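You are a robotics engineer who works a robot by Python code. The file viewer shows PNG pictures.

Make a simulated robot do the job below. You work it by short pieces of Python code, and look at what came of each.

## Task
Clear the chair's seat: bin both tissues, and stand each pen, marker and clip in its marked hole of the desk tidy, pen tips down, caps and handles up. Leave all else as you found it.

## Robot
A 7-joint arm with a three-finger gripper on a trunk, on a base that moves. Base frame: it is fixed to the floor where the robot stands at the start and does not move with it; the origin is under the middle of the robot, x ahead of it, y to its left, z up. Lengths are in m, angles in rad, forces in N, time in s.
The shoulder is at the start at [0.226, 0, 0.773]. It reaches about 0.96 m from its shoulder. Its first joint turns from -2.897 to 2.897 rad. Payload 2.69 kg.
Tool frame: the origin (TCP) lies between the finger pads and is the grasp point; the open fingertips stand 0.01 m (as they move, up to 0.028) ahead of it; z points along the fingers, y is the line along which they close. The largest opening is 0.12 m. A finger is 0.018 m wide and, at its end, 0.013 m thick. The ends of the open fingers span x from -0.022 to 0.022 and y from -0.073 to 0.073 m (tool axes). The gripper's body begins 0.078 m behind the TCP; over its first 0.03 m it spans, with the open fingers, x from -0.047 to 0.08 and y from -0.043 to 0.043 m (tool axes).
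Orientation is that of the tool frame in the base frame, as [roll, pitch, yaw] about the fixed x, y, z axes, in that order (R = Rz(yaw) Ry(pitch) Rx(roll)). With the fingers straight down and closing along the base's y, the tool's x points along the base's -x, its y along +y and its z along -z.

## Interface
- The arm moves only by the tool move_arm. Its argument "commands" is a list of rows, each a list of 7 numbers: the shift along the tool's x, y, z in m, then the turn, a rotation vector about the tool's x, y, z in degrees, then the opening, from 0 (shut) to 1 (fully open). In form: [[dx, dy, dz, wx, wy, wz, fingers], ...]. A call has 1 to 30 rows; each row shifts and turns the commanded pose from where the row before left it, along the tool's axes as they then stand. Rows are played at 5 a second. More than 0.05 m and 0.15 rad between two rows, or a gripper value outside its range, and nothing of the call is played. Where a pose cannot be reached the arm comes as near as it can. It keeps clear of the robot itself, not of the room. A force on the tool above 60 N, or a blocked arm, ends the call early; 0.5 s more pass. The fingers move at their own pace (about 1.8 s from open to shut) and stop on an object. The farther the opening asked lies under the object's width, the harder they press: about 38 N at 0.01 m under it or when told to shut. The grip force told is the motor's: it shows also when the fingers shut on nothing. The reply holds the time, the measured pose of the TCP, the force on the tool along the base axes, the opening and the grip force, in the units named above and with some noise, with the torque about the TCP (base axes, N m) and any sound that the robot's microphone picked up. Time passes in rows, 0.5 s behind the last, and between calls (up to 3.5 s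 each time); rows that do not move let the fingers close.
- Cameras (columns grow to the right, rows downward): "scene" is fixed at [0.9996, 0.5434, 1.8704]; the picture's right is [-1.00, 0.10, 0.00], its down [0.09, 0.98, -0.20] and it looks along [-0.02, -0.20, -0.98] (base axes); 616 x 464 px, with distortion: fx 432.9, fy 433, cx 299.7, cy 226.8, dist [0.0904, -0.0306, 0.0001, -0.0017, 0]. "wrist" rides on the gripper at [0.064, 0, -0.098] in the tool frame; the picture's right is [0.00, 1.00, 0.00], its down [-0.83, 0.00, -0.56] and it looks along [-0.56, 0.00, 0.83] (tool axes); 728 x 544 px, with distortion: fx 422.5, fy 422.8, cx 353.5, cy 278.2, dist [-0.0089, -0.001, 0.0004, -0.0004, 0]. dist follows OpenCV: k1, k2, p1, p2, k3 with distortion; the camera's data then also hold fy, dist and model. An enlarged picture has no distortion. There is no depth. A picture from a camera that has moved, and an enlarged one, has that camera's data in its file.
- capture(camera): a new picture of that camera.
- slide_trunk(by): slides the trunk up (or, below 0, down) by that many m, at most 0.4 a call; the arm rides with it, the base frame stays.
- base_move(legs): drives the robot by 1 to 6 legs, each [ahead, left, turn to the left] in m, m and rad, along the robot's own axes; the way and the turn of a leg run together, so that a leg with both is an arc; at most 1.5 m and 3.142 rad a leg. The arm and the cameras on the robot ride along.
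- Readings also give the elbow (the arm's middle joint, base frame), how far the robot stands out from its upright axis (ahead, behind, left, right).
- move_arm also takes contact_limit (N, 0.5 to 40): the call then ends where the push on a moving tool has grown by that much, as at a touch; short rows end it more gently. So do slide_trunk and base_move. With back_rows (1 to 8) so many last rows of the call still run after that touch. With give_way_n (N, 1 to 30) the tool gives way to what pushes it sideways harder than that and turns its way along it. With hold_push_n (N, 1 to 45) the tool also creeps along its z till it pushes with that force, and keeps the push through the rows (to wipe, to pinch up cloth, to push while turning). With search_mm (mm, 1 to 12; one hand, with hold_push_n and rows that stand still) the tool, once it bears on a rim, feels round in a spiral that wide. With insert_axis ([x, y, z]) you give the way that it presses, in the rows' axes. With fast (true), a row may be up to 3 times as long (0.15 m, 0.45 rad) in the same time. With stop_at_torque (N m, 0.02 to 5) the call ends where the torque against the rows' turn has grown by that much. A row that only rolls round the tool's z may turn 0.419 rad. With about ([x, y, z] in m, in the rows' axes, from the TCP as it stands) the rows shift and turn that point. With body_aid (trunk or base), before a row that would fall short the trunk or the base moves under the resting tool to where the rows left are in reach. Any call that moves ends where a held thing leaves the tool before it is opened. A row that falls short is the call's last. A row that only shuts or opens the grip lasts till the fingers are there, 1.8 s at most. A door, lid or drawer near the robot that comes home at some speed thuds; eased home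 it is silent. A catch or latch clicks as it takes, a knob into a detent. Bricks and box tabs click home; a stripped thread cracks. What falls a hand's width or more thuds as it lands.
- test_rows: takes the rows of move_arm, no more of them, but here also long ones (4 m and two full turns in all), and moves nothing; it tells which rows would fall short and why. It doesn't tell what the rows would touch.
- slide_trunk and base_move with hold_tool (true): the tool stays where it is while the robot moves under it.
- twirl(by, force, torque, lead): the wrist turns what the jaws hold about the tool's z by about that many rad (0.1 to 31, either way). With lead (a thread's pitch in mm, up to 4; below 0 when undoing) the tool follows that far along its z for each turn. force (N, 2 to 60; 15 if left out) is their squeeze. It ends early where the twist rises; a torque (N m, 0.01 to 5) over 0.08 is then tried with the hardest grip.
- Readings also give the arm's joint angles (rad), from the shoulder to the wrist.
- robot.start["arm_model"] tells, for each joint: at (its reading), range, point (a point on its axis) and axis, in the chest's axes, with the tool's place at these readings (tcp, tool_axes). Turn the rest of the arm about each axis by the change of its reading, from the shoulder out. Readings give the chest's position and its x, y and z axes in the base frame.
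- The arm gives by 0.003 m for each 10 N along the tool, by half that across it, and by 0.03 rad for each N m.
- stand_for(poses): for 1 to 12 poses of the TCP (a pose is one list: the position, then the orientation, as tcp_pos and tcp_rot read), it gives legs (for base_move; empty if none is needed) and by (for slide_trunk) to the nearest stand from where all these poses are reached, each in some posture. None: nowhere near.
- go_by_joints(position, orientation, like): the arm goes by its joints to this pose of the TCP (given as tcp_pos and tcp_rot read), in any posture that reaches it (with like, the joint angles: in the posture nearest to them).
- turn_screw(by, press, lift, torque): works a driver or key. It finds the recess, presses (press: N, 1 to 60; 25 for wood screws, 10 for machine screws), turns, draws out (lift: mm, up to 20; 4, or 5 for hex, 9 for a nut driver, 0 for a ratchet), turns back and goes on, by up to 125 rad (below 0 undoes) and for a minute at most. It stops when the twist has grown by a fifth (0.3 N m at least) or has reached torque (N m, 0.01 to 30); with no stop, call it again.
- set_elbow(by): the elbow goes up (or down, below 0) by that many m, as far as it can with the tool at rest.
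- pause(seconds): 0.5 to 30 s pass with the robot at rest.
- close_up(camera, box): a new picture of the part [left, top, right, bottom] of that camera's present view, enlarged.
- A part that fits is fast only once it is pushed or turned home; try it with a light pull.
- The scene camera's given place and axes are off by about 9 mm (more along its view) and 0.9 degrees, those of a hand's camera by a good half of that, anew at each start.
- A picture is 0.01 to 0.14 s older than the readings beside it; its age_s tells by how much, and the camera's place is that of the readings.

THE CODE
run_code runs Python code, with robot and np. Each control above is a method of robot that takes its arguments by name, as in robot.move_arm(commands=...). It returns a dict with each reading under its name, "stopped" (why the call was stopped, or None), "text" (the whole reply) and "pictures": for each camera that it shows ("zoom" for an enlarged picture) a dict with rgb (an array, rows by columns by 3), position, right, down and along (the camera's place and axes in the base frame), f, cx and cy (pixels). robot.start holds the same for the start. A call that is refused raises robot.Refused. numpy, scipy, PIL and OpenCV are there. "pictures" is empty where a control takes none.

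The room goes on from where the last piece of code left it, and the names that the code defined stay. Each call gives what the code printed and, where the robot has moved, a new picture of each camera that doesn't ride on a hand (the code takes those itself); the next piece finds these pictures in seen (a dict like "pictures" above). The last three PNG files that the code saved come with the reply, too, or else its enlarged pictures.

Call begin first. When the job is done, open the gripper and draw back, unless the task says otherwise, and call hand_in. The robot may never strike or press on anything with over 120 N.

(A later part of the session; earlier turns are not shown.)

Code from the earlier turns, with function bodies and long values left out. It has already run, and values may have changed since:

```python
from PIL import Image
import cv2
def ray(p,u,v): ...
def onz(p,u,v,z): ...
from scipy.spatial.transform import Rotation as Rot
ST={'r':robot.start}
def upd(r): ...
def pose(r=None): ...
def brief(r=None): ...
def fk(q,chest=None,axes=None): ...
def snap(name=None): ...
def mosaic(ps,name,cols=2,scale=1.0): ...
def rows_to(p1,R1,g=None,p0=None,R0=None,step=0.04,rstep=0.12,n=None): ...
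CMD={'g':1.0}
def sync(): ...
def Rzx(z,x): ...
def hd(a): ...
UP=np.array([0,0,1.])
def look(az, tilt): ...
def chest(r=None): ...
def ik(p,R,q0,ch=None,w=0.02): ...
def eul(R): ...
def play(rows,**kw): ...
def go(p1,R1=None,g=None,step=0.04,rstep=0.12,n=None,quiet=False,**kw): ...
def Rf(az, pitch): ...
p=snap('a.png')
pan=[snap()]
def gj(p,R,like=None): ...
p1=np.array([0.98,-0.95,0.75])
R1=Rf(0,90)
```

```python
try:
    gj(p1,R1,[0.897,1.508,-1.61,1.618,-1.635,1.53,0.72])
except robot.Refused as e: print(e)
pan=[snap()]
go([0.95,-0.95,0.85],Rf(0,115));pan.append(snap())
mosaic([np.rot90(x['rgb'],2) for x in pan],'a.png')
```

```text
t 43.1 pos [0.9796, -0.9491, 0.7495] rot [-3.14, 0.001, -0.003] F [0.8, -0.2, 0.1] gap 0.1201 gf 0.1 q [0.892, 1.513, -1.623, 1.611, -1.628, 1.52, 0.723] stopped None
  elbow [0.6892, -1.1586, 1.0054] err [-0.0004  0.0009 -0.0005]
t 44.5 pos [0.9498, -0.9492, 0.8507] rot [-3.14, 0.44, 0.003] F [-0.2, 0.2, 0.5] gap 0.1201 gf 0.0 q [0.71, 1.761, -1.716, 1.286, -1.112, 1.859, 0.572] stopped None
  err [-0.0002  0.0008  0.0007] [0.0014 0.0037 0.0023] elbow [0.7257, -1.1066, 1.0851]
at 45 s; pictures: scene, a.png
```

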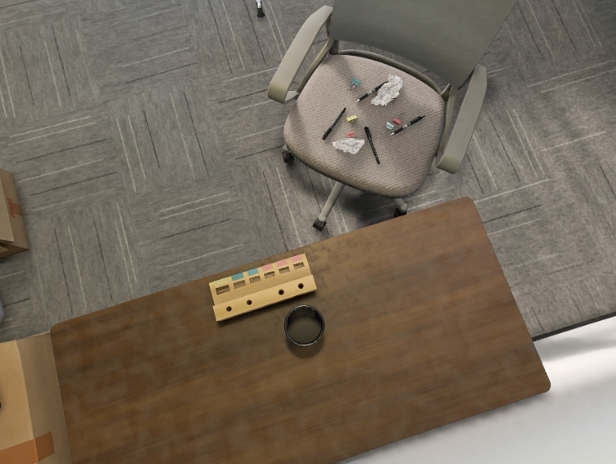

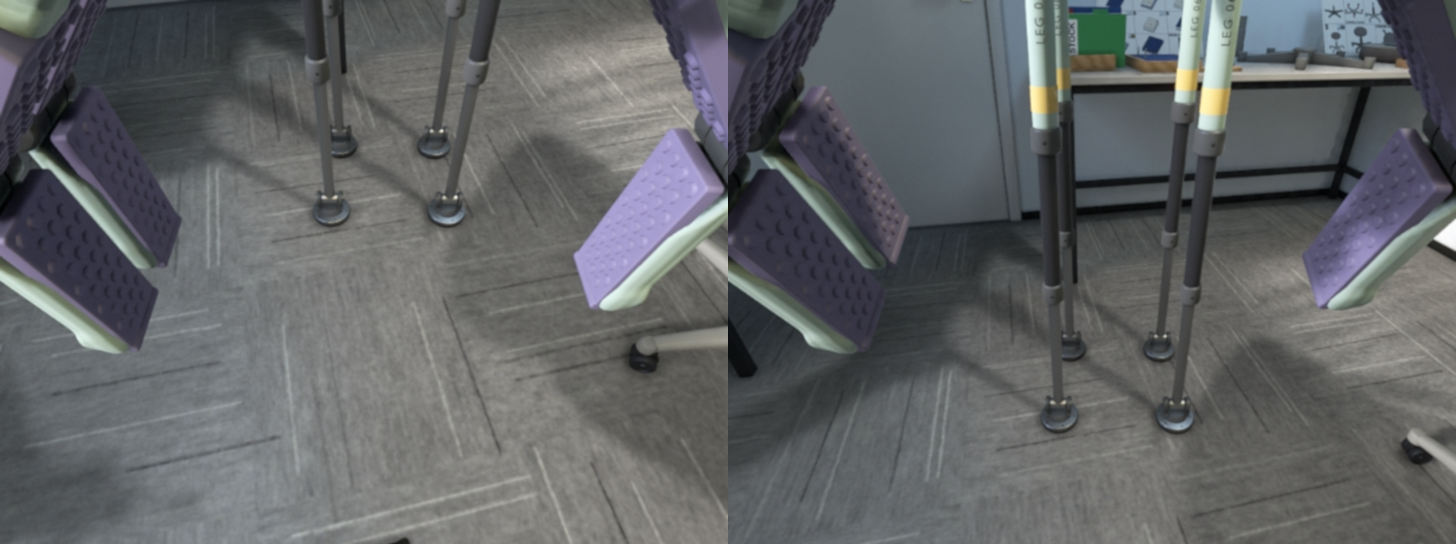

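```python
go([0.95,-1.0,0.85],Rf(0,90))
R1=Rzx(hd(110)*np.sin(np.radians(35))-UP*np.cos(np.radians(35)),-hd(110))
# roll so that the camera looks to the chair, then tilt
go([0.95,-1.05,0.85],Rf(-70,90))
go([0.9,-1.05,0.88],Rf(-70,135)); pan=[snap()]
go([0.65,-1.2,0.88],Rf(-90,135)); pan.append(snap())
mosaic(pan,'a.png')
```

```text
t 46.5 pos [0.9507, -1.0011, 0.8506] rot [3.139, 0.003, -0.002] F [-0.1, 0.6, 0.4] gap 0.1201 gf 0.1 q [1.04, 1.813, -1.627, 1.696, -1.337, 1.491, 0.637] stopped None
  err [ 0.0007 -0.0011  0.0006] [-0.0026  0.003  -0.002 ] elbow [0.6414, -1.1862, 1.1074]
t 49.2 pos [0.9508, -1.0503, 0.8509] rot [3.141, 0.005, -1.223] F [0.1, -0.1, -0.2] gap 0.1201 gf 0.0 q [1.1, 1.894, -1.716, 1.649, -1.251, 1.408, 1.721] stopped None
  err [ 0.0008 -0.0003  0.0009] [ 0.0045  0.0023 -0.0013] elbow [0.6204, -1.1928, 1.131]
t 51.2 pos [0.8999, -1.0502, 0.8797] rot [-3.141, 0.786, -1.217] F [-0.1, 0.1, -0.2] gap 0.1201 gf 0.0 q [1.204, 1.627, -1.578, 1.354, -0.738, 1.717, 1.428] stopped None
  err [-0.0001 -0.0002 -0.0003] [ 0.0007 -0.0002  0.0043] elbow [0.5945, -1.2246, 1.0452]
t 53.3 pos [0.6517, -1.1986, 0.8807] rot [-3.137, 0.782, -1.565] F [0.1, -0.7, -0.3] gap 0.1201 gf 0.1 q [2.018, 1.639, -1.566, 1.768, -0.738, 1.74, 1.379] stopped None
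  err [0.0017 0.0014 0.0007] [-0.0034 -0.0033  0.0026] elbow [0.3085, -1.2417, 1.0475]
at 53 s; pictures: scene, a.png
```

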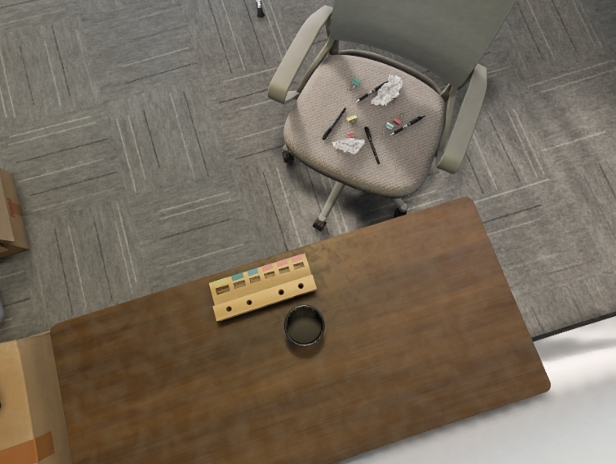

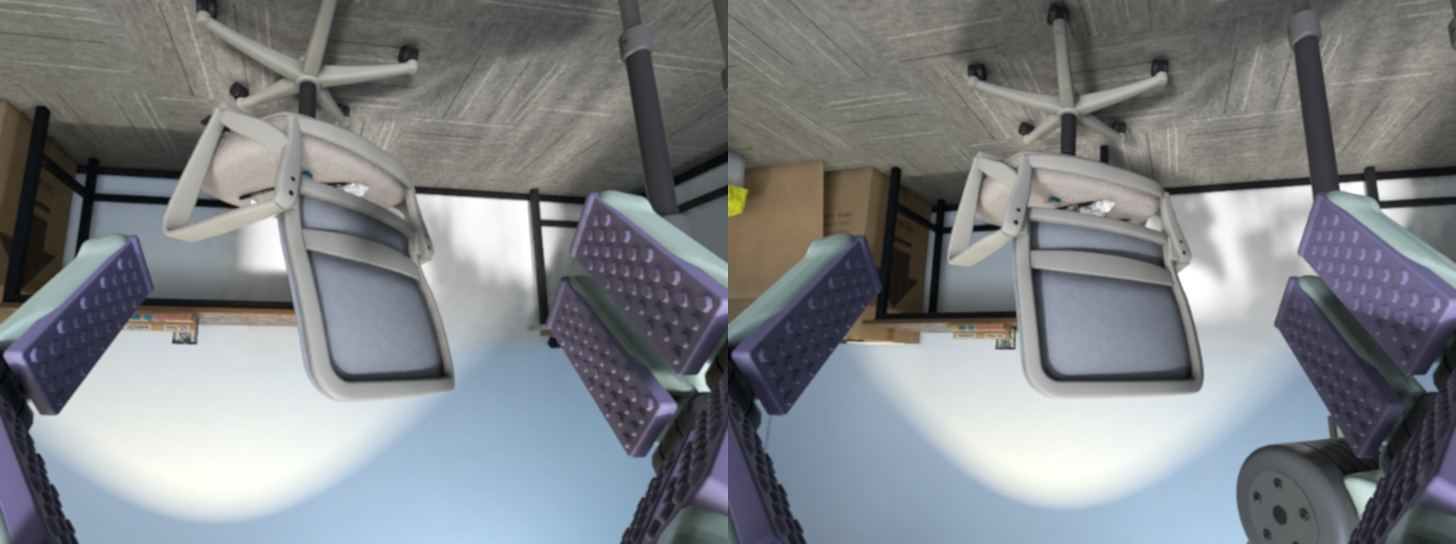

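```python
def tri(obs):
    A=np.zeros((3,3));b=np.zeros(3);rs=[]
    for p,u,v in obs:
        o,d=ray(p,u,v);M=np.eye(3)-np.outer(d,d);A+=M;b+=M@o;rs.append((o,M))
    x=np.linalg.solve(A,b);return x,[round(float(np.linalg.norm(M@(x-o))),4) for o,M in rs]
def proj(p,X):
    d=np.array(X)-p['position'];z=d@p['along'];x=d@p['right']/z;y=d@p['down']/z
    if 'dist' in p:
        k1,k2,p1,p2,k3=p['dist'];r2=x*x+y*y;s=1+k1*r2+k2*r2*r2
        x,y=x*s+2*p1*x*y+p2*(r2+2*x*x),y*s+p1*(r2+2*y*y)+2*p2*x*y
    return np.array([p['f']*x+p['cx'],p.get('fy',p['f'])*y+p['cy']])
print('topL',tri([(pan[0],330,397),(pan[1],1042-728,392)]))
print('topR',tri([(pan[0],451,388),(pan[1],1198-728,390)]))
print('screw',tri([(pan[0],291,193),(pan[1],1016-728,222)]))
print('armfront',tri([(pan[0],165,235),(pan[1],950-728,262)]))
print('backbottom',tri([(pan[0],294,114),(pan[1],1025-728,153)]))
print('cup',tri([(pan[0],184,343),(pan[1],1005-728,348)]))
def zoom(box,name=None,cam='wrist'):
    r=robot.close_up(camera=cam,box=[int(b) for b in box]);p=r['pictures']['zoom']
    if name: Image.fromarray(p['rgb']).save(name)
    return p
z=zoom([210,300,310,375]);Image.fromarray(np.rot90(z['rgb'],2)).save('a.png')
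```

```text
topL (array([ 0.7238, -0.4639,  0.9609]), [0.0018, 0.0018])
topR (array([ 0.3696, -0.2804,  0.9646]), [0.0007, 0.0007])
screw (array([ 0.7933, -0.428 ,  0.6004]), [0.0007, 0.0007])
armfront (array([ 1.0215, -0.1441,  0.6244]), [0.0, 0.0])
backbottom (array([ 0.785 , -0.3899,  0.4151]), [0.0011, 0.0011])
cup (array([0.9786, 0.5661, 0.8395]), [0.0001, 0.0001])
at 53 s; pictures: a.png
```

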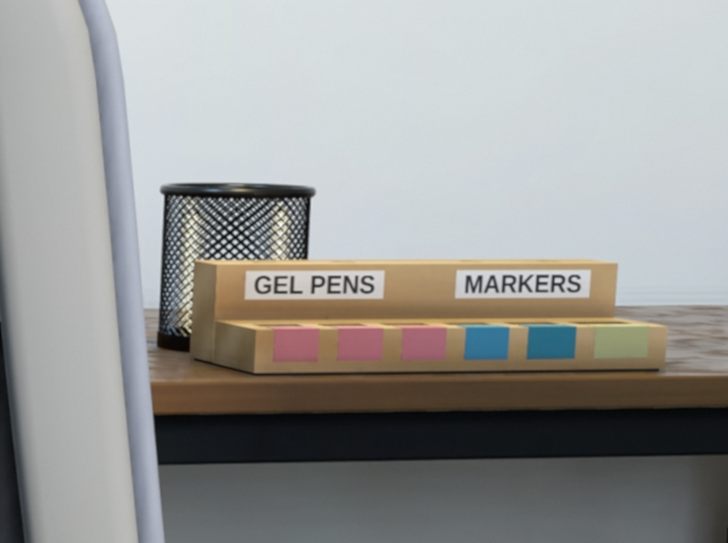

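```python
go([0.72,-1.15,0.9],Rf(0,90))
def base():
    return np.array(ST['r']['robot x, y, heading'],float)
def leg_to(x,y,h,b=None):
    b=base() if b is None else b
    d=np.array([x-b[0],y-b[1]]);dh=(h-b[2]+np.pi)%(2*np.pi)-np.pi
    c,s=np.cos(b[2]),np.sin(b[2]);l=np.array([c*d[0]+s*d[1],-s*d[0]+c*d[1]])
    return [[float(l[0]),float(l[1]),0.0]]+([[0,0,float(dh)]] if abs(dh)>0.003 else [])
def drive(x,y,h,**kw):
    t0=ST['r']['clock']
    r=upd(robot.base_move(legs=leg_to(x,y,h),**kw));sync()
    print('base',r['robot x, y, heading'],'dt',round(r['clock']-t0,2),'stopped',r['stopped'],'stands',r['stands out'],'tcp',r['tcp_pos'])
    extra=[l for l in r['text'].split('\n') if not any(l.startswith(k) for k in ('clock','tcp_','wrist_f','moment','finger_','grip_f','joint','elbow','trunk','robot x','stands','chest'))]
    if extra: print(extra)
    return r
G=np.array([0.9625,-0.747]);gd=hd(31)[:2]
zb0=zoom([235,0,295,45],cam='scene')
s=-0.48;drive(*(G+s*gd),np.radians(31))
zb1=zoom([235,0,295,45],cam='scene')
mosaic([zb0,zb1,snap()],'a.png')
```

```text
t 56.9 pos [0.7201, -1.151, 0.9002] rot [3.139, 0.002, 0.0] F [0.2, 0.4, -0.8] gap 0.1201 gf 0.0 q [1.84, 1.765, -1.347, 2.185, -1.285, 1.639, 0.375] stopped None
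  err [ 0.0001 -0.001   0.0002] [-0.0026  0.002   0.    ] elbow [0.3754, -1.2522, 1.1019]
base [0.5448, -0.9936, 0.539] dt 3.9 stopped None stands [0.599, 0.306, 0.306, 0.418] tcp [1.1116, -0.9421, 0.8995]
at 61 s; pictures: scene, a.png
```

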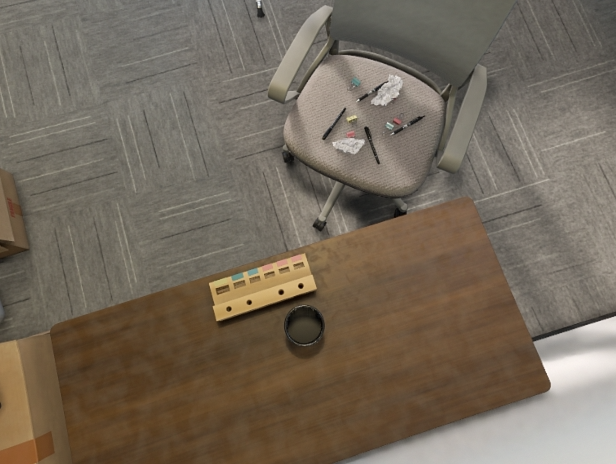

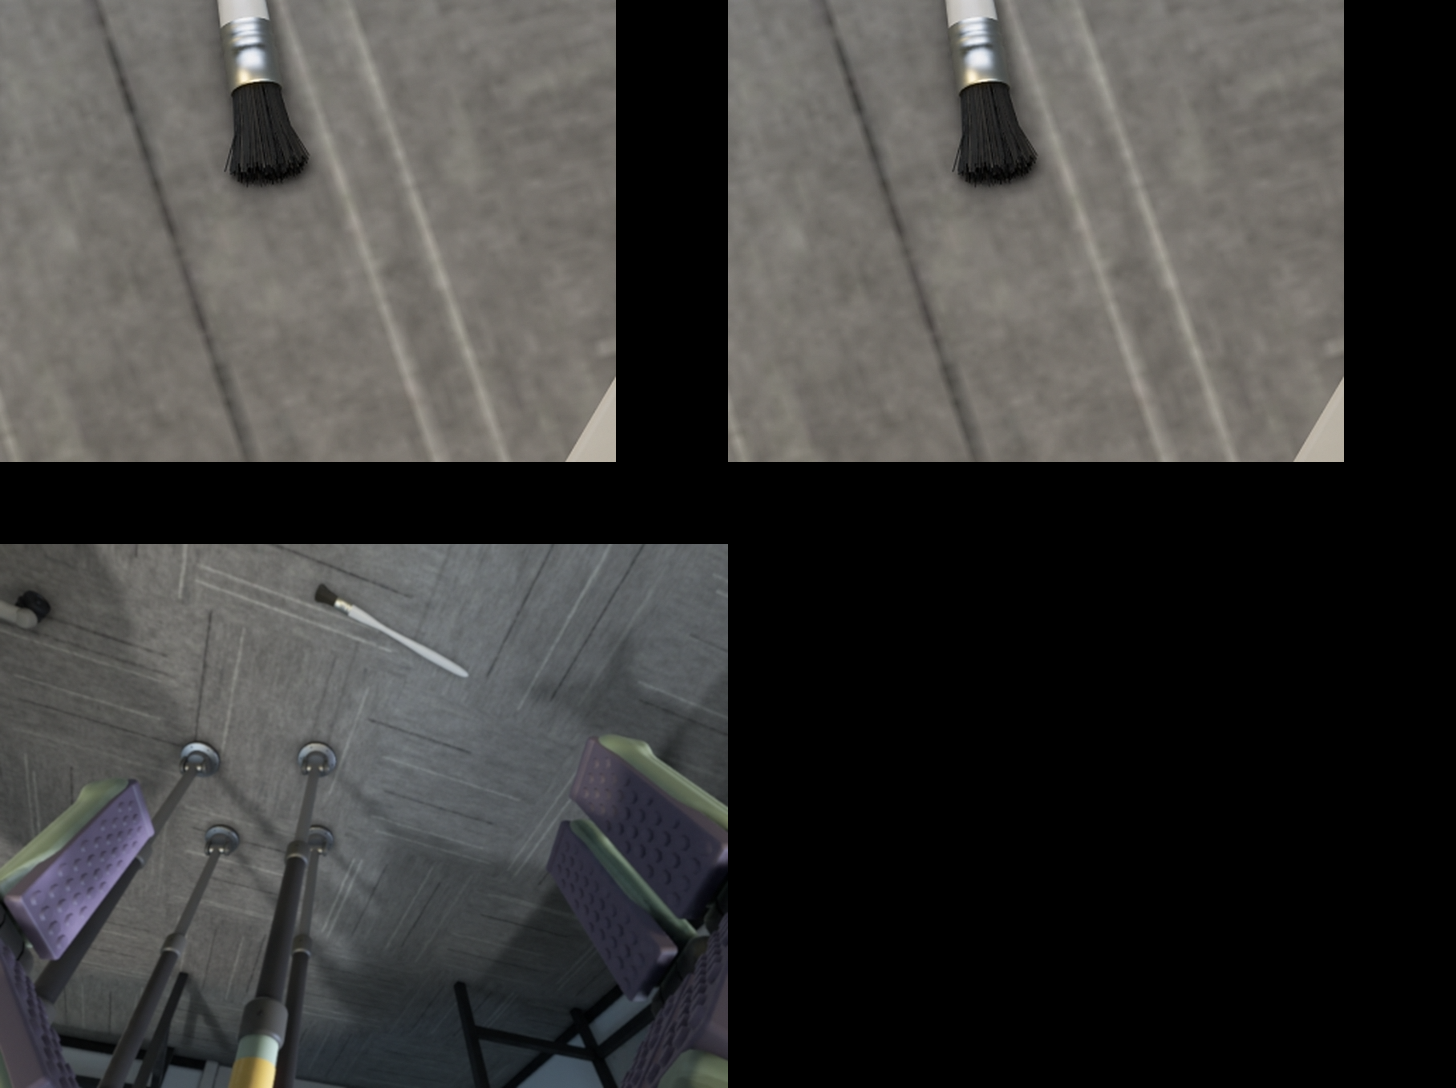

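```python
def gray(p): return cv2.cvtColor(p['rgb'],cv2.COLOR_RGB2GRAY)
tb=gray(zb0)[10:200,205:325]
def brushshift():
    z=zoom([235,0,295,45],cam='scene');m=cv2.matchTemplate(gray(z),tb,cv2.TM_CCOEFF_NORMED)
    _,mx,_,loc=cv2.minMaxLoc(m);return (loc[0]-205,loc[1]-10),round(mx,3)
for s in [-0.42,-0.39,-0.36,-0.33,-0.30,-0.275,-0.25,-0.225,-0.2]:
    r=drive(*(G+s*gd),np.radians(31));sh_,m=brushshift();print(s,sh_,m)
    if r['stopped'] or max(abs(sh_[0]),abs(sh_[1]))>5 or m<0.85: break
snap('a.png');
```

```text
base [0.6018, -0.9621, 0.538] dt 1.3 stopped None stands [0.599, 0.306, 0.306, 0.418] tcp [1.1692, -0.9126, 0.8994]
-0.42 (0, 0) 0.999
base [0.6276, -0.9433, 0.541] dt 1.1 stopped None stands [0.599, 0.306, 0.306, 0.418] tcp [1.195, -0.8958, 0.899]
-0.39 (0, 0) 1.0
base [0.6552, -0.9361, 0.536] dt 1.0 stopped None stands [0.599, 0.306, 0.306, 0.418] tcp [1.2213, -0.8866, 0.8995]
-0.36 (0, 0) 1.0
base [0.6799, -0.9171, 0.545] dt 1.3 stopped None stands [0.598, 0.306, 0.306, 0.418] tcp [1.2457, -0.8629, 0.9001]
-0.33 (0, 0) 1.0
base [0.7022, -0.898, 0.537] dt 1.1 stopped None stands [0.599, 0.306, 0.306, 0.418] tcp [1.2704, -0.85, 0.8996]
-0.3 (0, 0) 0.999
base [0.7265, -0.8898, 0.546] dt 1.2 stopped None stands [0.598, 0.306, 0.306, 0.418] tcp [1.2947, -0.8386, 0.9002]
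-0.275 (0, 0) 0.999
base [0.7505, -0.8766, 0.537] dt 1.0 stopped None stands [0.599, 0.306, 0.306, 0.418] tcp [1.3172, -0.8265, 0.8989]
-0.25 (0, 0) 0.999
base [0.7665, -0.8615, 0.544] dt 1.3 stopped None stands [0.598, 0.306, 0.306, 0.418] tcp [1.3354, -0.8113, 0.9005]
-0.225 (0, 0) 0.999
base [0.7942, -0.8485, 0.545] dt 1.1 stopped None stands [0.599, 0.306, 0.306, 0.418] tcp [1.3607, -0.8003, 0.9001]
-0.2 (0, 0) 0.998
at 71 s; pictures: scene, a.png
```

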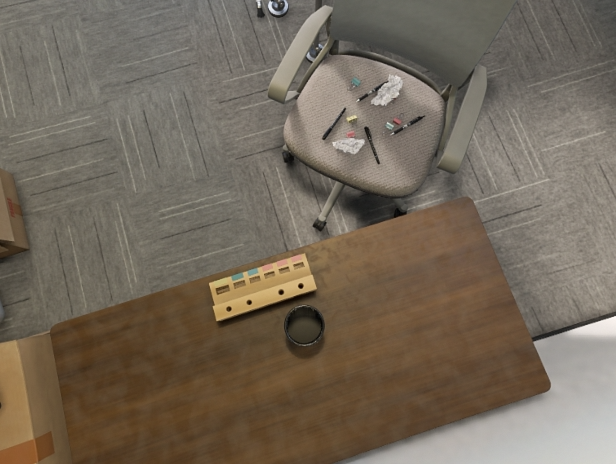

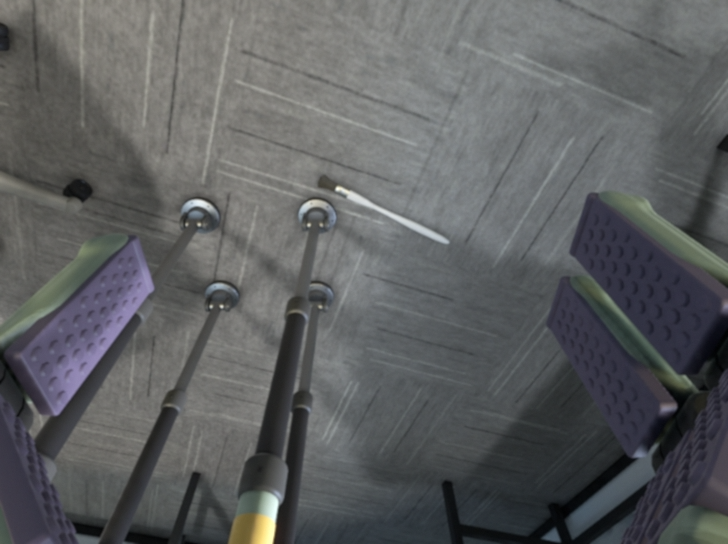

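```python
lf=np.array([-gd[1],gd[0]])
zc0=zoom([265,0,345,60],cam='scene')
pics=[]
for s,h in [(-0.2,47),(-0.11,47),(-0.025,31),(0.02,15),(0.12,15),(0.25,15)]:
    r=drive(*(G+s*gd+0.015*lf),np.radians(h));sh_,m=brushshift();print(s,sh_,m)
    pics.append(snap()['rgb'][60:400,100:560])
    if r['stopped']: break
mosaic(pics,'a.png',cols=3)
mosaic([zc0,zoom([265,0,345,60],cam='scene')],'b.png')
```

```text
base [0.7817, -0.841, 0.817] dt 1.8 stopped None stands [0.599, 0.306, 0.306, 0.419] tcp [1.3138, -0.6386, 0.9001]
-0.2 (0, 0) 0.999
base [0.8552, -0.7954, 0.816] dt 1.5 stopped None stands [0.598, 0.306, 0.306, 0.418] tcp [1.3928, -0.5863, 0.9]
-0.11 (125, 227) 0.461
base [0.9374, -0.7394, 0.544] dt 2.2 stopped None stands [0.599, 0.306, 0.306, 0.418] tcp [1.5059, -0.6892, 0.9001]
-0.025 (0, 0) 0.998
base [0.9758, -0.7288, 0.269] dt 2.0 stopped None stands [0.598, 0.306, 0.306, 0.418] tcp [1.5339, -0.8328, 0.9]
0.02 (-49, 206) 0.504
base [1.0558, -0.6734, 0.257] dt 1.5 stopped None stands [0.599, 0.306, 0.306, 0.418] tcp [1.6128, -0.7801, 0.9003]
0.12 (0, 0) 0.995
base [1.1714, -0.6008, 0.261] dt 1.5 stopped None stands [0.599, 0.306, 0.306, 0.418] tcp [1.7275, -0.7101, 0.9002]
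0.25 (0, 0) 0.899
at 82 s; pictures: scene, a.png, b.png
```

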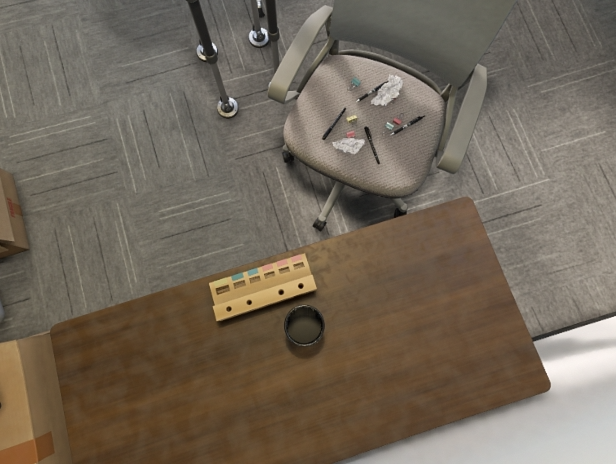

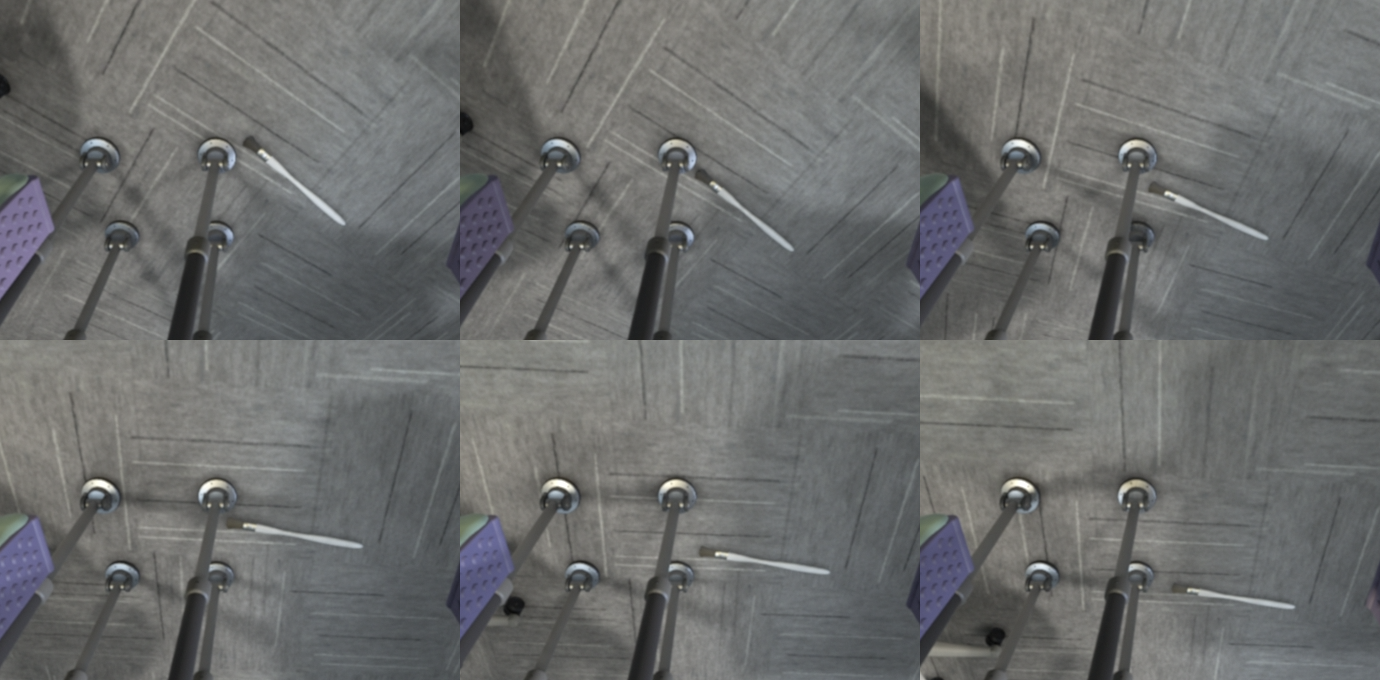

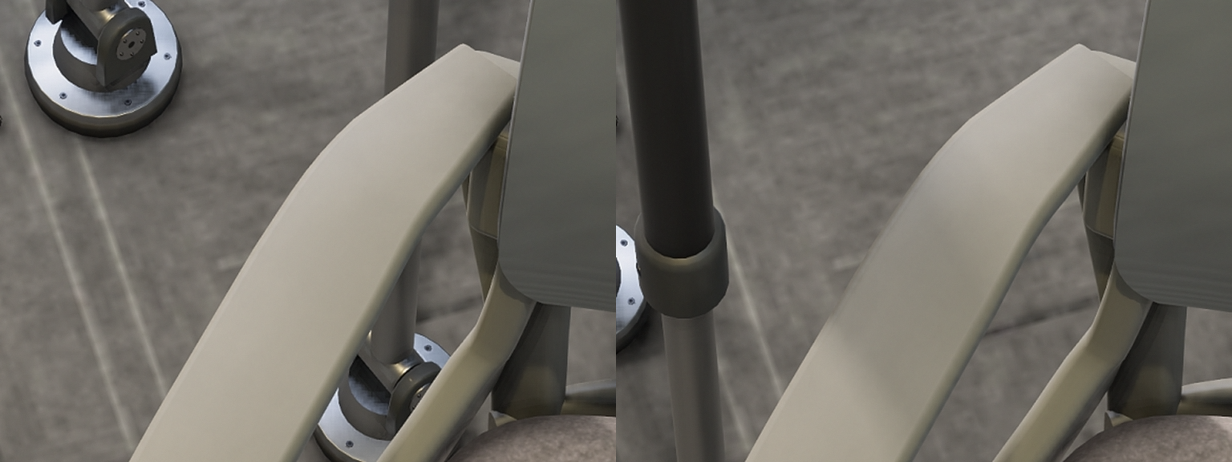

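```python
drive(1.5,-0.3,np.radians(45))
b=base()
go([1.98,0.08,0.9],Rf(30,45))
p=snap('a.png')
u,v=proj(p,[2.28,0.36,0.2]);print(u,v)
```

```text
base [1.4973, -0.2996, 0.789] dt 4.3 stopped None stands [0.599, 0.306, 0.306, 0.418] tcp [2.0337, -0.1181, 0.9006]
t 87.5 pos [1.9977, 0.0151, 0.8997] rot [3.111, -0.519, 0.626] F [0.5, -0.5, 0.3] gap 0.1201 gf 0.2 q [1.728, 1.754, -1.316, 2.562, -1.726, 1.316, 1.086] stopped None
  err [ 0.0177 -0.0649 -0.0003] [-0.1653  0.2104  0.0832] elbow [1.8912, -0.4064, 1.1001]
279.11484903190006 20.156630604035456
at 87 s; pictures: scene, a.png
```

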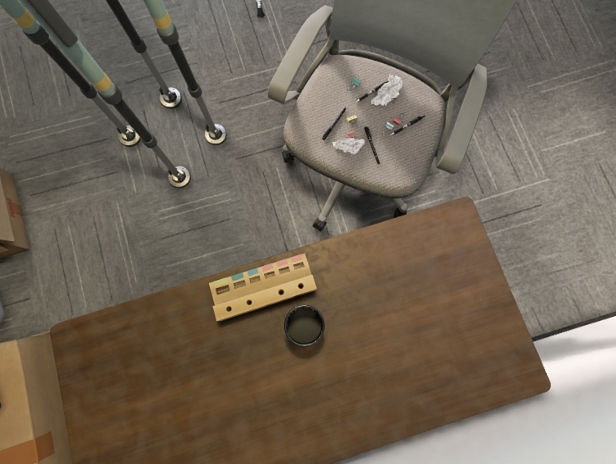

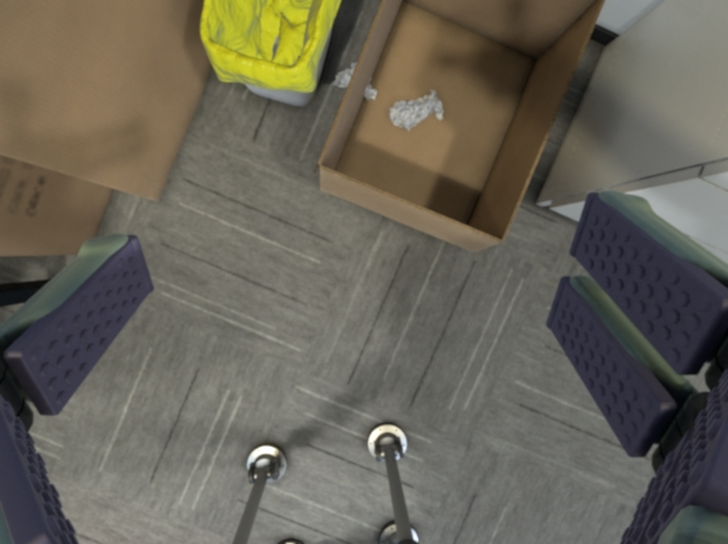

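```python
sync()
def go(p1,R1=None,g=None,step=0.04,rstep=0.12,n=None,quiet=True,check=True,**kw):
    if R1 is None: R1=CMD['R']
    p1=np.array(p1,float)
    rows=rows_to(p1,R1,g,step=step,rstep=rstep,n=n)
    if check:
        t=robot.test_rows(commands=rows_to(p1,R1,g,n=min(len(rows),30)))
        if 'every row is in reach' not in t['text']:
            raise RuntimeError(t['text'])
    r=play(rows,**kw)
    if g is not None: CMD['g']=g
    p,R=pose()
    e=np.linalg.norm(p-p1);ea=np.linalg.norm(Rot.from_matrix(R@R1.T).as_rotvec())
    if r['stopped'] or e>0.008 or ea>0.04: sync()
    else: CMD['p'],CMD['R']=p1,R1
    if not quiet or e>0.004 or ea>0.03 or r['stopped']:
        brief(); print('  err',p-p1,Rot.from_matrix(R@R1.T).as_rotvec(),'elbow',r['elbow'])
    ex=extra(r)
    if ex: print(ex)
    return r
def extra(r):
    return [l for l in r['text'].split('\n') if l and not any(l.startswith(k) for k in ('clock','tcp_','wrist_f','moment','finger_','grip_f','joint','elbow','trunk','robot x','stands','chest'))]
go([2.2,0.15,0.75],Rf(35,50),quiet=False)
p=snap('a.png')
```

```text
t 89.5 pos [2.2012, 0.1507, 0.7516] rot [-3.14, -0.692, 0.61] F [-0.3, -0.5, -0.1] gap 0.1201 gf 0.1 q [1.278, 1.471, -1.738, 1.887, -2.292, 1.0, 1.007] stopped None
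  err [0.0012 0.0007 0.0016] [-0.0025  0.0057  0.0002] elbow [1.9883, -0.2835, 0.9843]
at 89 s; pictures: scene, a.png
```

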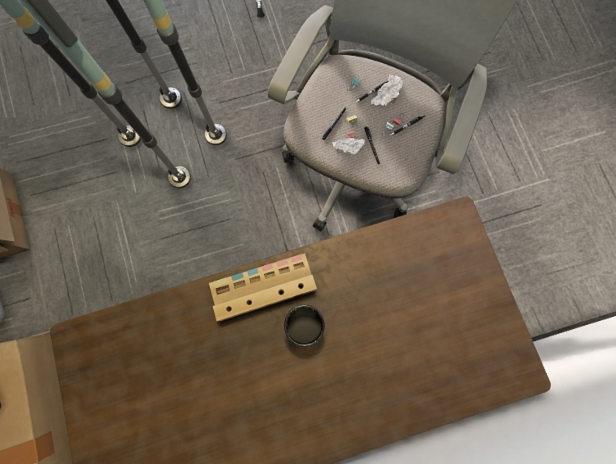

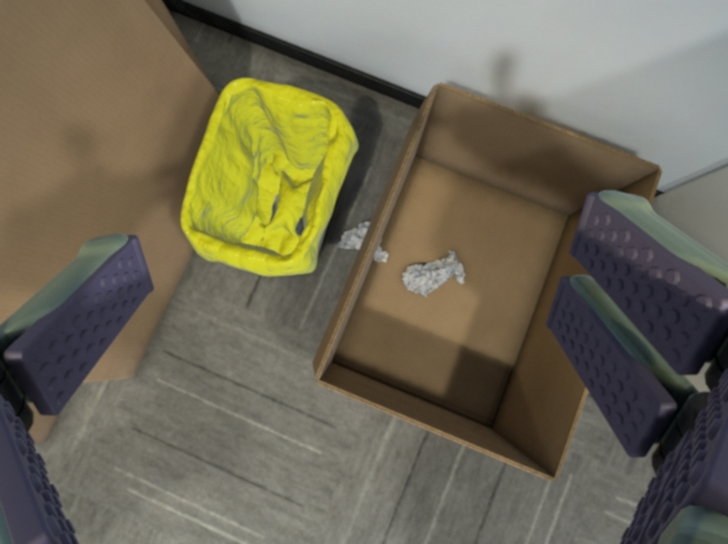

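```python
go([2.05,-0.05,0.98],Rf(35,70))
drive(1.38,-0.36,np.radians(45))
drive(1.38,-0.36,np.radians(135))
brief();print(ST['r']['elbow'],ST['r']['chest position'])
go([1.12,0.25,1.0],Rf(105,50),quiet=False)
go([1.10,0.38,0.93],Rf(105,30),quiet=False)
p=snap('a.png')
```

```text
base [1.3807, -0.3613, 0.786] dt 1.7 stopped None stands [0.614, 0.306, 0.306, 0.416] tcp [1.9347, -0.1111, 0.9778]
base [1.3779, -0.3653, 2.355] dt 4.7 stopped None stands [0.613, 0.306, 0.306, 0.416] tcp [1.1258, 0.1929, 0.9782]
t 98.2 pos [1.1258, 0.1929, 0.9782] rot [-3.14, -0.353, 2.175] F [-0.9, 0.0, -0.1] gap 0.1201 gf 0.0 q [1.84, 1.833, -1.147, 2.246, -1.316, 1.443, 0.675] stopped None
[1.5029, -0.0041, 1.1321] [1.2903, -0.2726, 1.0217]
t 99.5 pos [1.1199, 0.2491, 1.0016] rot [-3.141, -0.699, 1.83] F [-0.1, 0.3, -0.3] gap 0.1201 gf 0.1 q [1.854, 1.887, -1.185, 2.328, -1.705, 1.295, 1.15] stopped None
  err [-0.0001 -0.0009  0.0016] [ 0.0007  0.0007 -0.0022] elbow [1.5016, -0.0108, 1.1464]
t 100.8 pos [1.1012, 0.3791, 0.9299] rot [-3.141, -1.048, 1.835] F [0.9, -0.9, 0.2] gap 0.1201 gf 0.1 q [1.716, 1.663, -1.546, 2.196, -2.466, 1.065, 1.293] stopped None
  err [ 0.0012 -0.0009 -0.0001] [0.0007 0.0005 0.0029] elbow [1.4862, 0.0368, 1.0561]
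at 101 s; pictures: scene, a.png
```

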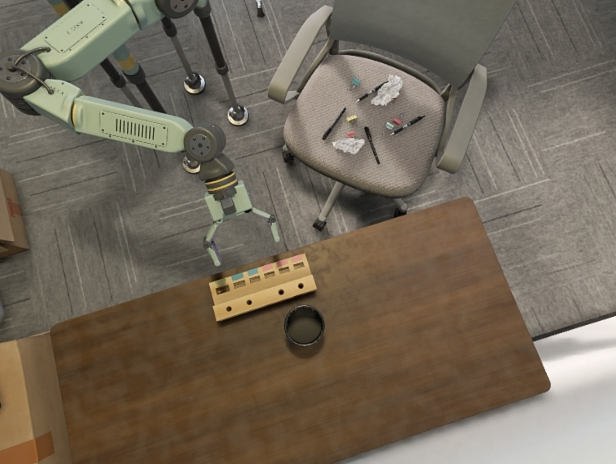

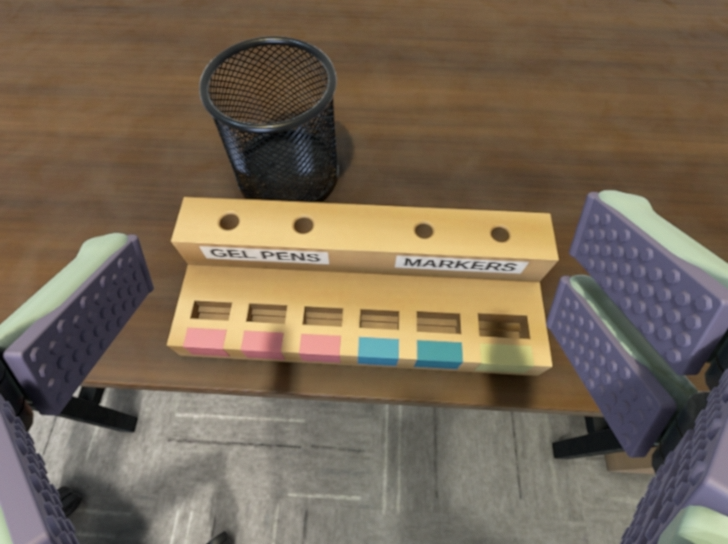

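```python
r=robot.capture(camera='wrist');print(r.keys());print(r['text'])
for i in range(4):
    p=robot.capture(camera='wrist')['pictures']['wrist'];print(p['position'],p['along'],p['right'],p['age_s'])
for i in range(4):
    r=upd(robot.pause(seconds=0.5));print(r['tcp_pos'],r['tcp_rot'],r['joint angles'],r['wrist_force'])
    p=robot.capture(camera='wrist')['pictures']['wrist'];print('   ',p['position'],p['along'],p['right'],p['age_s'])
z=zoom([160,190,400,380],'a.png');z=zoom([340,190,580,380],'b.png')
```

```text
dict_keys(['stopped', 'text', 'taken', 'pictures'])
taken
[1.1128 0.3261 1.034 ] [-0.112   0.4287 -0.8964] [0.9649 0.2626 0.005 ] 0.029
[1.1128 0.3261 1.034 ] [-0.112   0.4287 -0.8964] [0.9649 0.2626 0.005 ] 0.029
[1.1128 0.3261 1.034 ] [-0.112   0.4287 -0.8964] [0.9649 0.2626 0.005 ] 0.029
[1.1128 0.3261 1.034 ] [-0.112   0.4287 -0.8964] [0.9649 0.2626 0.005 ] 0.029
[1.101, 0.3794, 0.9295] [-3.141, -1.05, 1.834] [1.714, 1.662, -1.546, 2.196, -2.471, 1.066, 1.295] [1.0, 0.4, 0.1]
    [1.1124 0.3264 1.0335] [-0.1114  0.4299 -0.8959] [0.9653 0.2612 0.0053] 0.038
[1.101, 0.3795, 0.9294] [-3.141, -1.05, 1.834] [1.714, 1.662, -1.546, 2.196, -2.47, 1.066, 1.295] [-0.7, -0.7, 0.9]
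    [1.1134 0.3276 1.0337] [-0.112   0.4295 -0.8961] [0.9652 0.2615 0.0046] 0.015
[1.101, 0.3795, 0.9294] [-3.141, -1.05, 1.834] [1.714, 1.662, -1.546, 2.196, -2.47, 1.066, 1.295] [-0.5, 1.0, 0.2]
    [1.1134 0.3276 1.0337] [-0.112   0.4295 -0.8961] [0.9652 0.2615 0.0047] 0.024
[1.101, 0.3795, 0.9294] [-3.141, -1.05, 1.834] [1.714, 1.662, -1.546, 2.196, -2.47, 1.066, 1.295] [0.2, 0.0, 0.0]
    [1.1134 0.3276 1.0337] [-0.1119  0.4296 -0.8961] [0.9652 0.2615 0.0047] 0.034
at 103 s; pictures: scene, a.png, b.png
```

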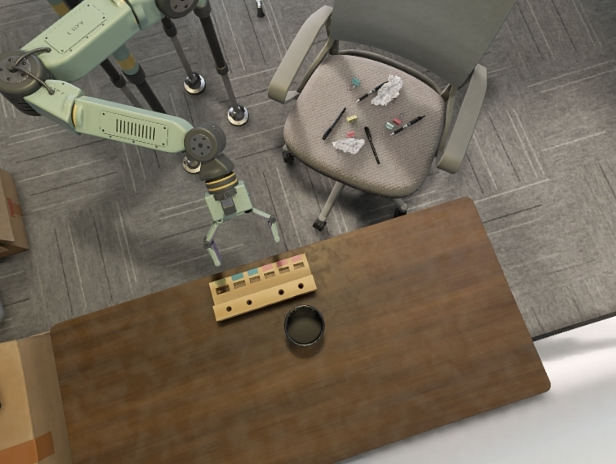

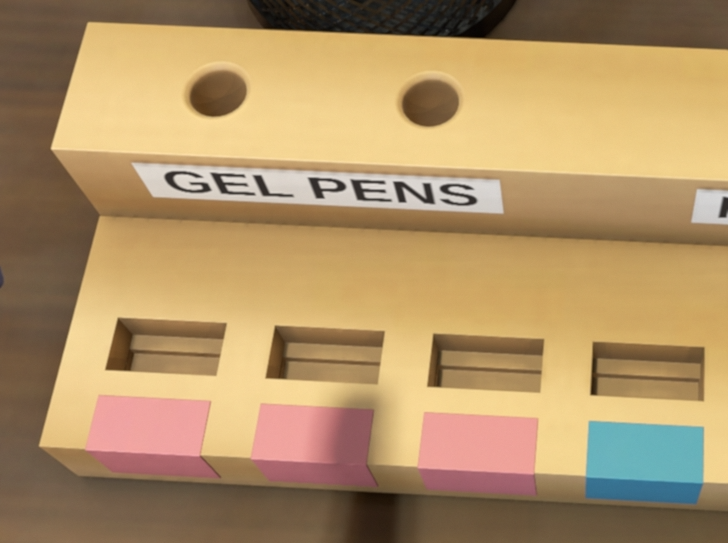

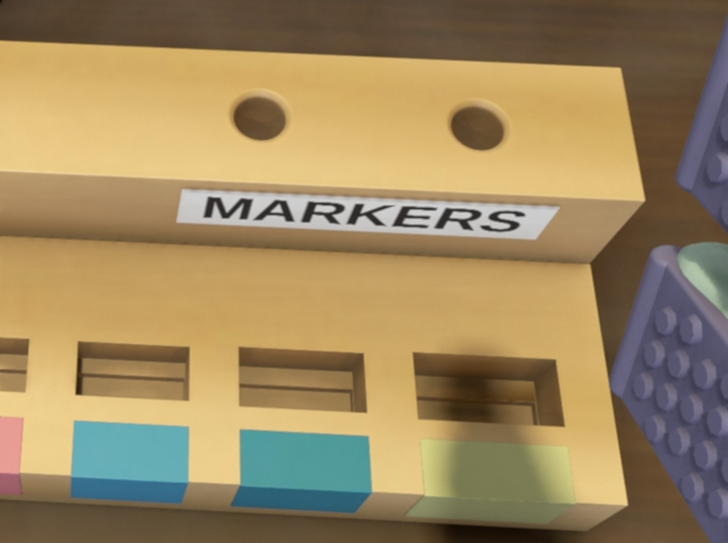

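```python
def shot(settle=0.5):
    if settle: upd(robot.pause(seconds=settle))
    p=robot.capture(camera='wrist')['pictures']['wrist'];p['tcp'],p['R']=pose();p['q']=ST['r']['joint angles'];p['gap']=ST['r']['finger_gap']
    return p
CAM0=np.array([0.064,0,-0.098]);AL0=np.array([-0.5565,0,0.8308])
def aim(target,R,dist):
    # TCP such that camera axis passes through target at dist
    return np.array(target)-R@(CAM0+AL0*dist)
def roll(R,deg): return R@Rot.from_rotvec([0,0,np.radians(deg)]).as_matrix()
T0=np.array([1.075,0.47,0.78])
views=[]
for az,pit,rl,dist in [(105,30,0,0.26),(105,10,0,0.26),(130,15,0,0.26),(80,15,0,0.27),(105,15,30,0.27),(105,15,-30,0.27),(105,56,0,0.26),(140,56,0,0.26),(70,56,0,0.26),(105,75,0,0.27),(105,56,0,0.34)]:
    R=roll(Rf(az,pit),rl);P=aim(T0,R,dist)
    try:
        go(P,R)
    except RuntimeError as e:
        print(az,pit,rl,e);continue
    p=shot();views.append(p)
    print(az,pit,rl,P,p['R'].T@(p['position']-p['tcp']),p['R'].T@p['along'],p['R'].T@p['right'],ST['r']['elbow'],p['q'])
mosaic(views,'a.png',cols=4,scale=0.5)
```

```text
105 30 0 [1.091  0.4103 0.9089] [ 0.064   0.0001 -0.0985] [-0.5547  0.0016  0.8321] [0.0034 1.     0.0003] [1.4695, 0.0567, 1.0425] [1.649, 1.62, -1.604, 2.093, -2.532, 1.025, 1.29]
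105 10 0 would fall short: row 2, 3 (row 2: joint 5 at its end (1 is at the shoulder); short by 0.01 m and 0.07 rad; another posture of the arm reaches the last pose; with body_aid the robot looks for a place from which the rows are in reach)
130 15 0 [1.1348 0.3987 0.8885] [ 0.0634 -0.0001 -0.0982] [-0.5561  0.0027  0.8311] [ 0.0048  0.9999 -0.0002] [1.5386, -0.0287, 0.9937] [1.951, 1.508, -1.728, 2.042, -2.559, 0.239, 0.895]
80 15 0 would fall short: row 4, 5, 6, 7, 8 (row 4: joint 5 at its end (1 is at the shoulder); short by 0.008 m and 0.087 rad; another posture of the arm reaches the last pose; with body_aid the robot looks for a place from which the rows are in reach)
105 15 30 [1.1432 0.382  0.8848] [ 0.0635  0.0011 -0.0976] [-0.5558  0.0027  0.8313] [0.0063 0.9999 0.0008] [1.3417, -0.0706, 0.7068] [1.714, 0.459, -1.093, 2.255, -2.861, 1.11, 0.761]
105 15 -30 would fall short: row 1, 3, 5, 8, 9 (row 1: joint 5 at its end (1 is at the shoulder); short by 0.012 m and 0.122 rad; another posture of the arm reaches the last pose; with body_aid the robot looks for a place from which the rows are in reach)
105 56 0 [1.0748 0.4709 0.923 ] [ 0.0621 -0.0001 -0.0979] [-0.5553  0.0041  0.8317] [ 0.0062  0.9999 -0.0008] [1.3461, 0.1306, 0.9509] [1.236, 1.316, -1.026, 1.545, -2.239, 1.604, 0.578]
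140 56 0 [1.0743 0.4706 0.923 ] [ 0.0622 -0.0008 -0.0978] [-0.5568  0.0024  0.8306] [0.0066 1.     0.0017] [1.3598, 0.1232, 0.9498] [1.272, 1.311, -0.96, 1.4, -1.897, 1.508, -0.136]
70 56 0 [1.0753 0.4709 0.923 ] [ 0.0654  0.0009 -0.0988] [-0.5553  0.0043  0.8316] [ 0.004   1.     -0.0025] [1.3078, 0.1482, 1.0022] [1.129, 1.492, -1.218, 1.436, -2.297, 1.759, 1.243]
105 75 0 [1.0619 0.5189 0.9243] [ 0.0647 -0.0002 -0.0975] [-0.5578  0.0032  0.8299] [ 0.003   0.9999 -0.0018] [1.2481, 0.1597, 1.0457] [0.948, 1.597, -1.133, 0.815, -1.95, 1.655, 0.326]
105 56 0 [1.0748 0.4706 1.003 ] [ 0.0624 -0.0001 -0.0979] [-0.5553  0.0039  0.8317] [ 0.0034  1.0001 -0.0025] [1.3516, 0.132, 1.0303] [1.243, 1.552, -1.072, 1.454, -2.026, 1.593, 0.607]
at 123 s; pictures: scene, a.png
```

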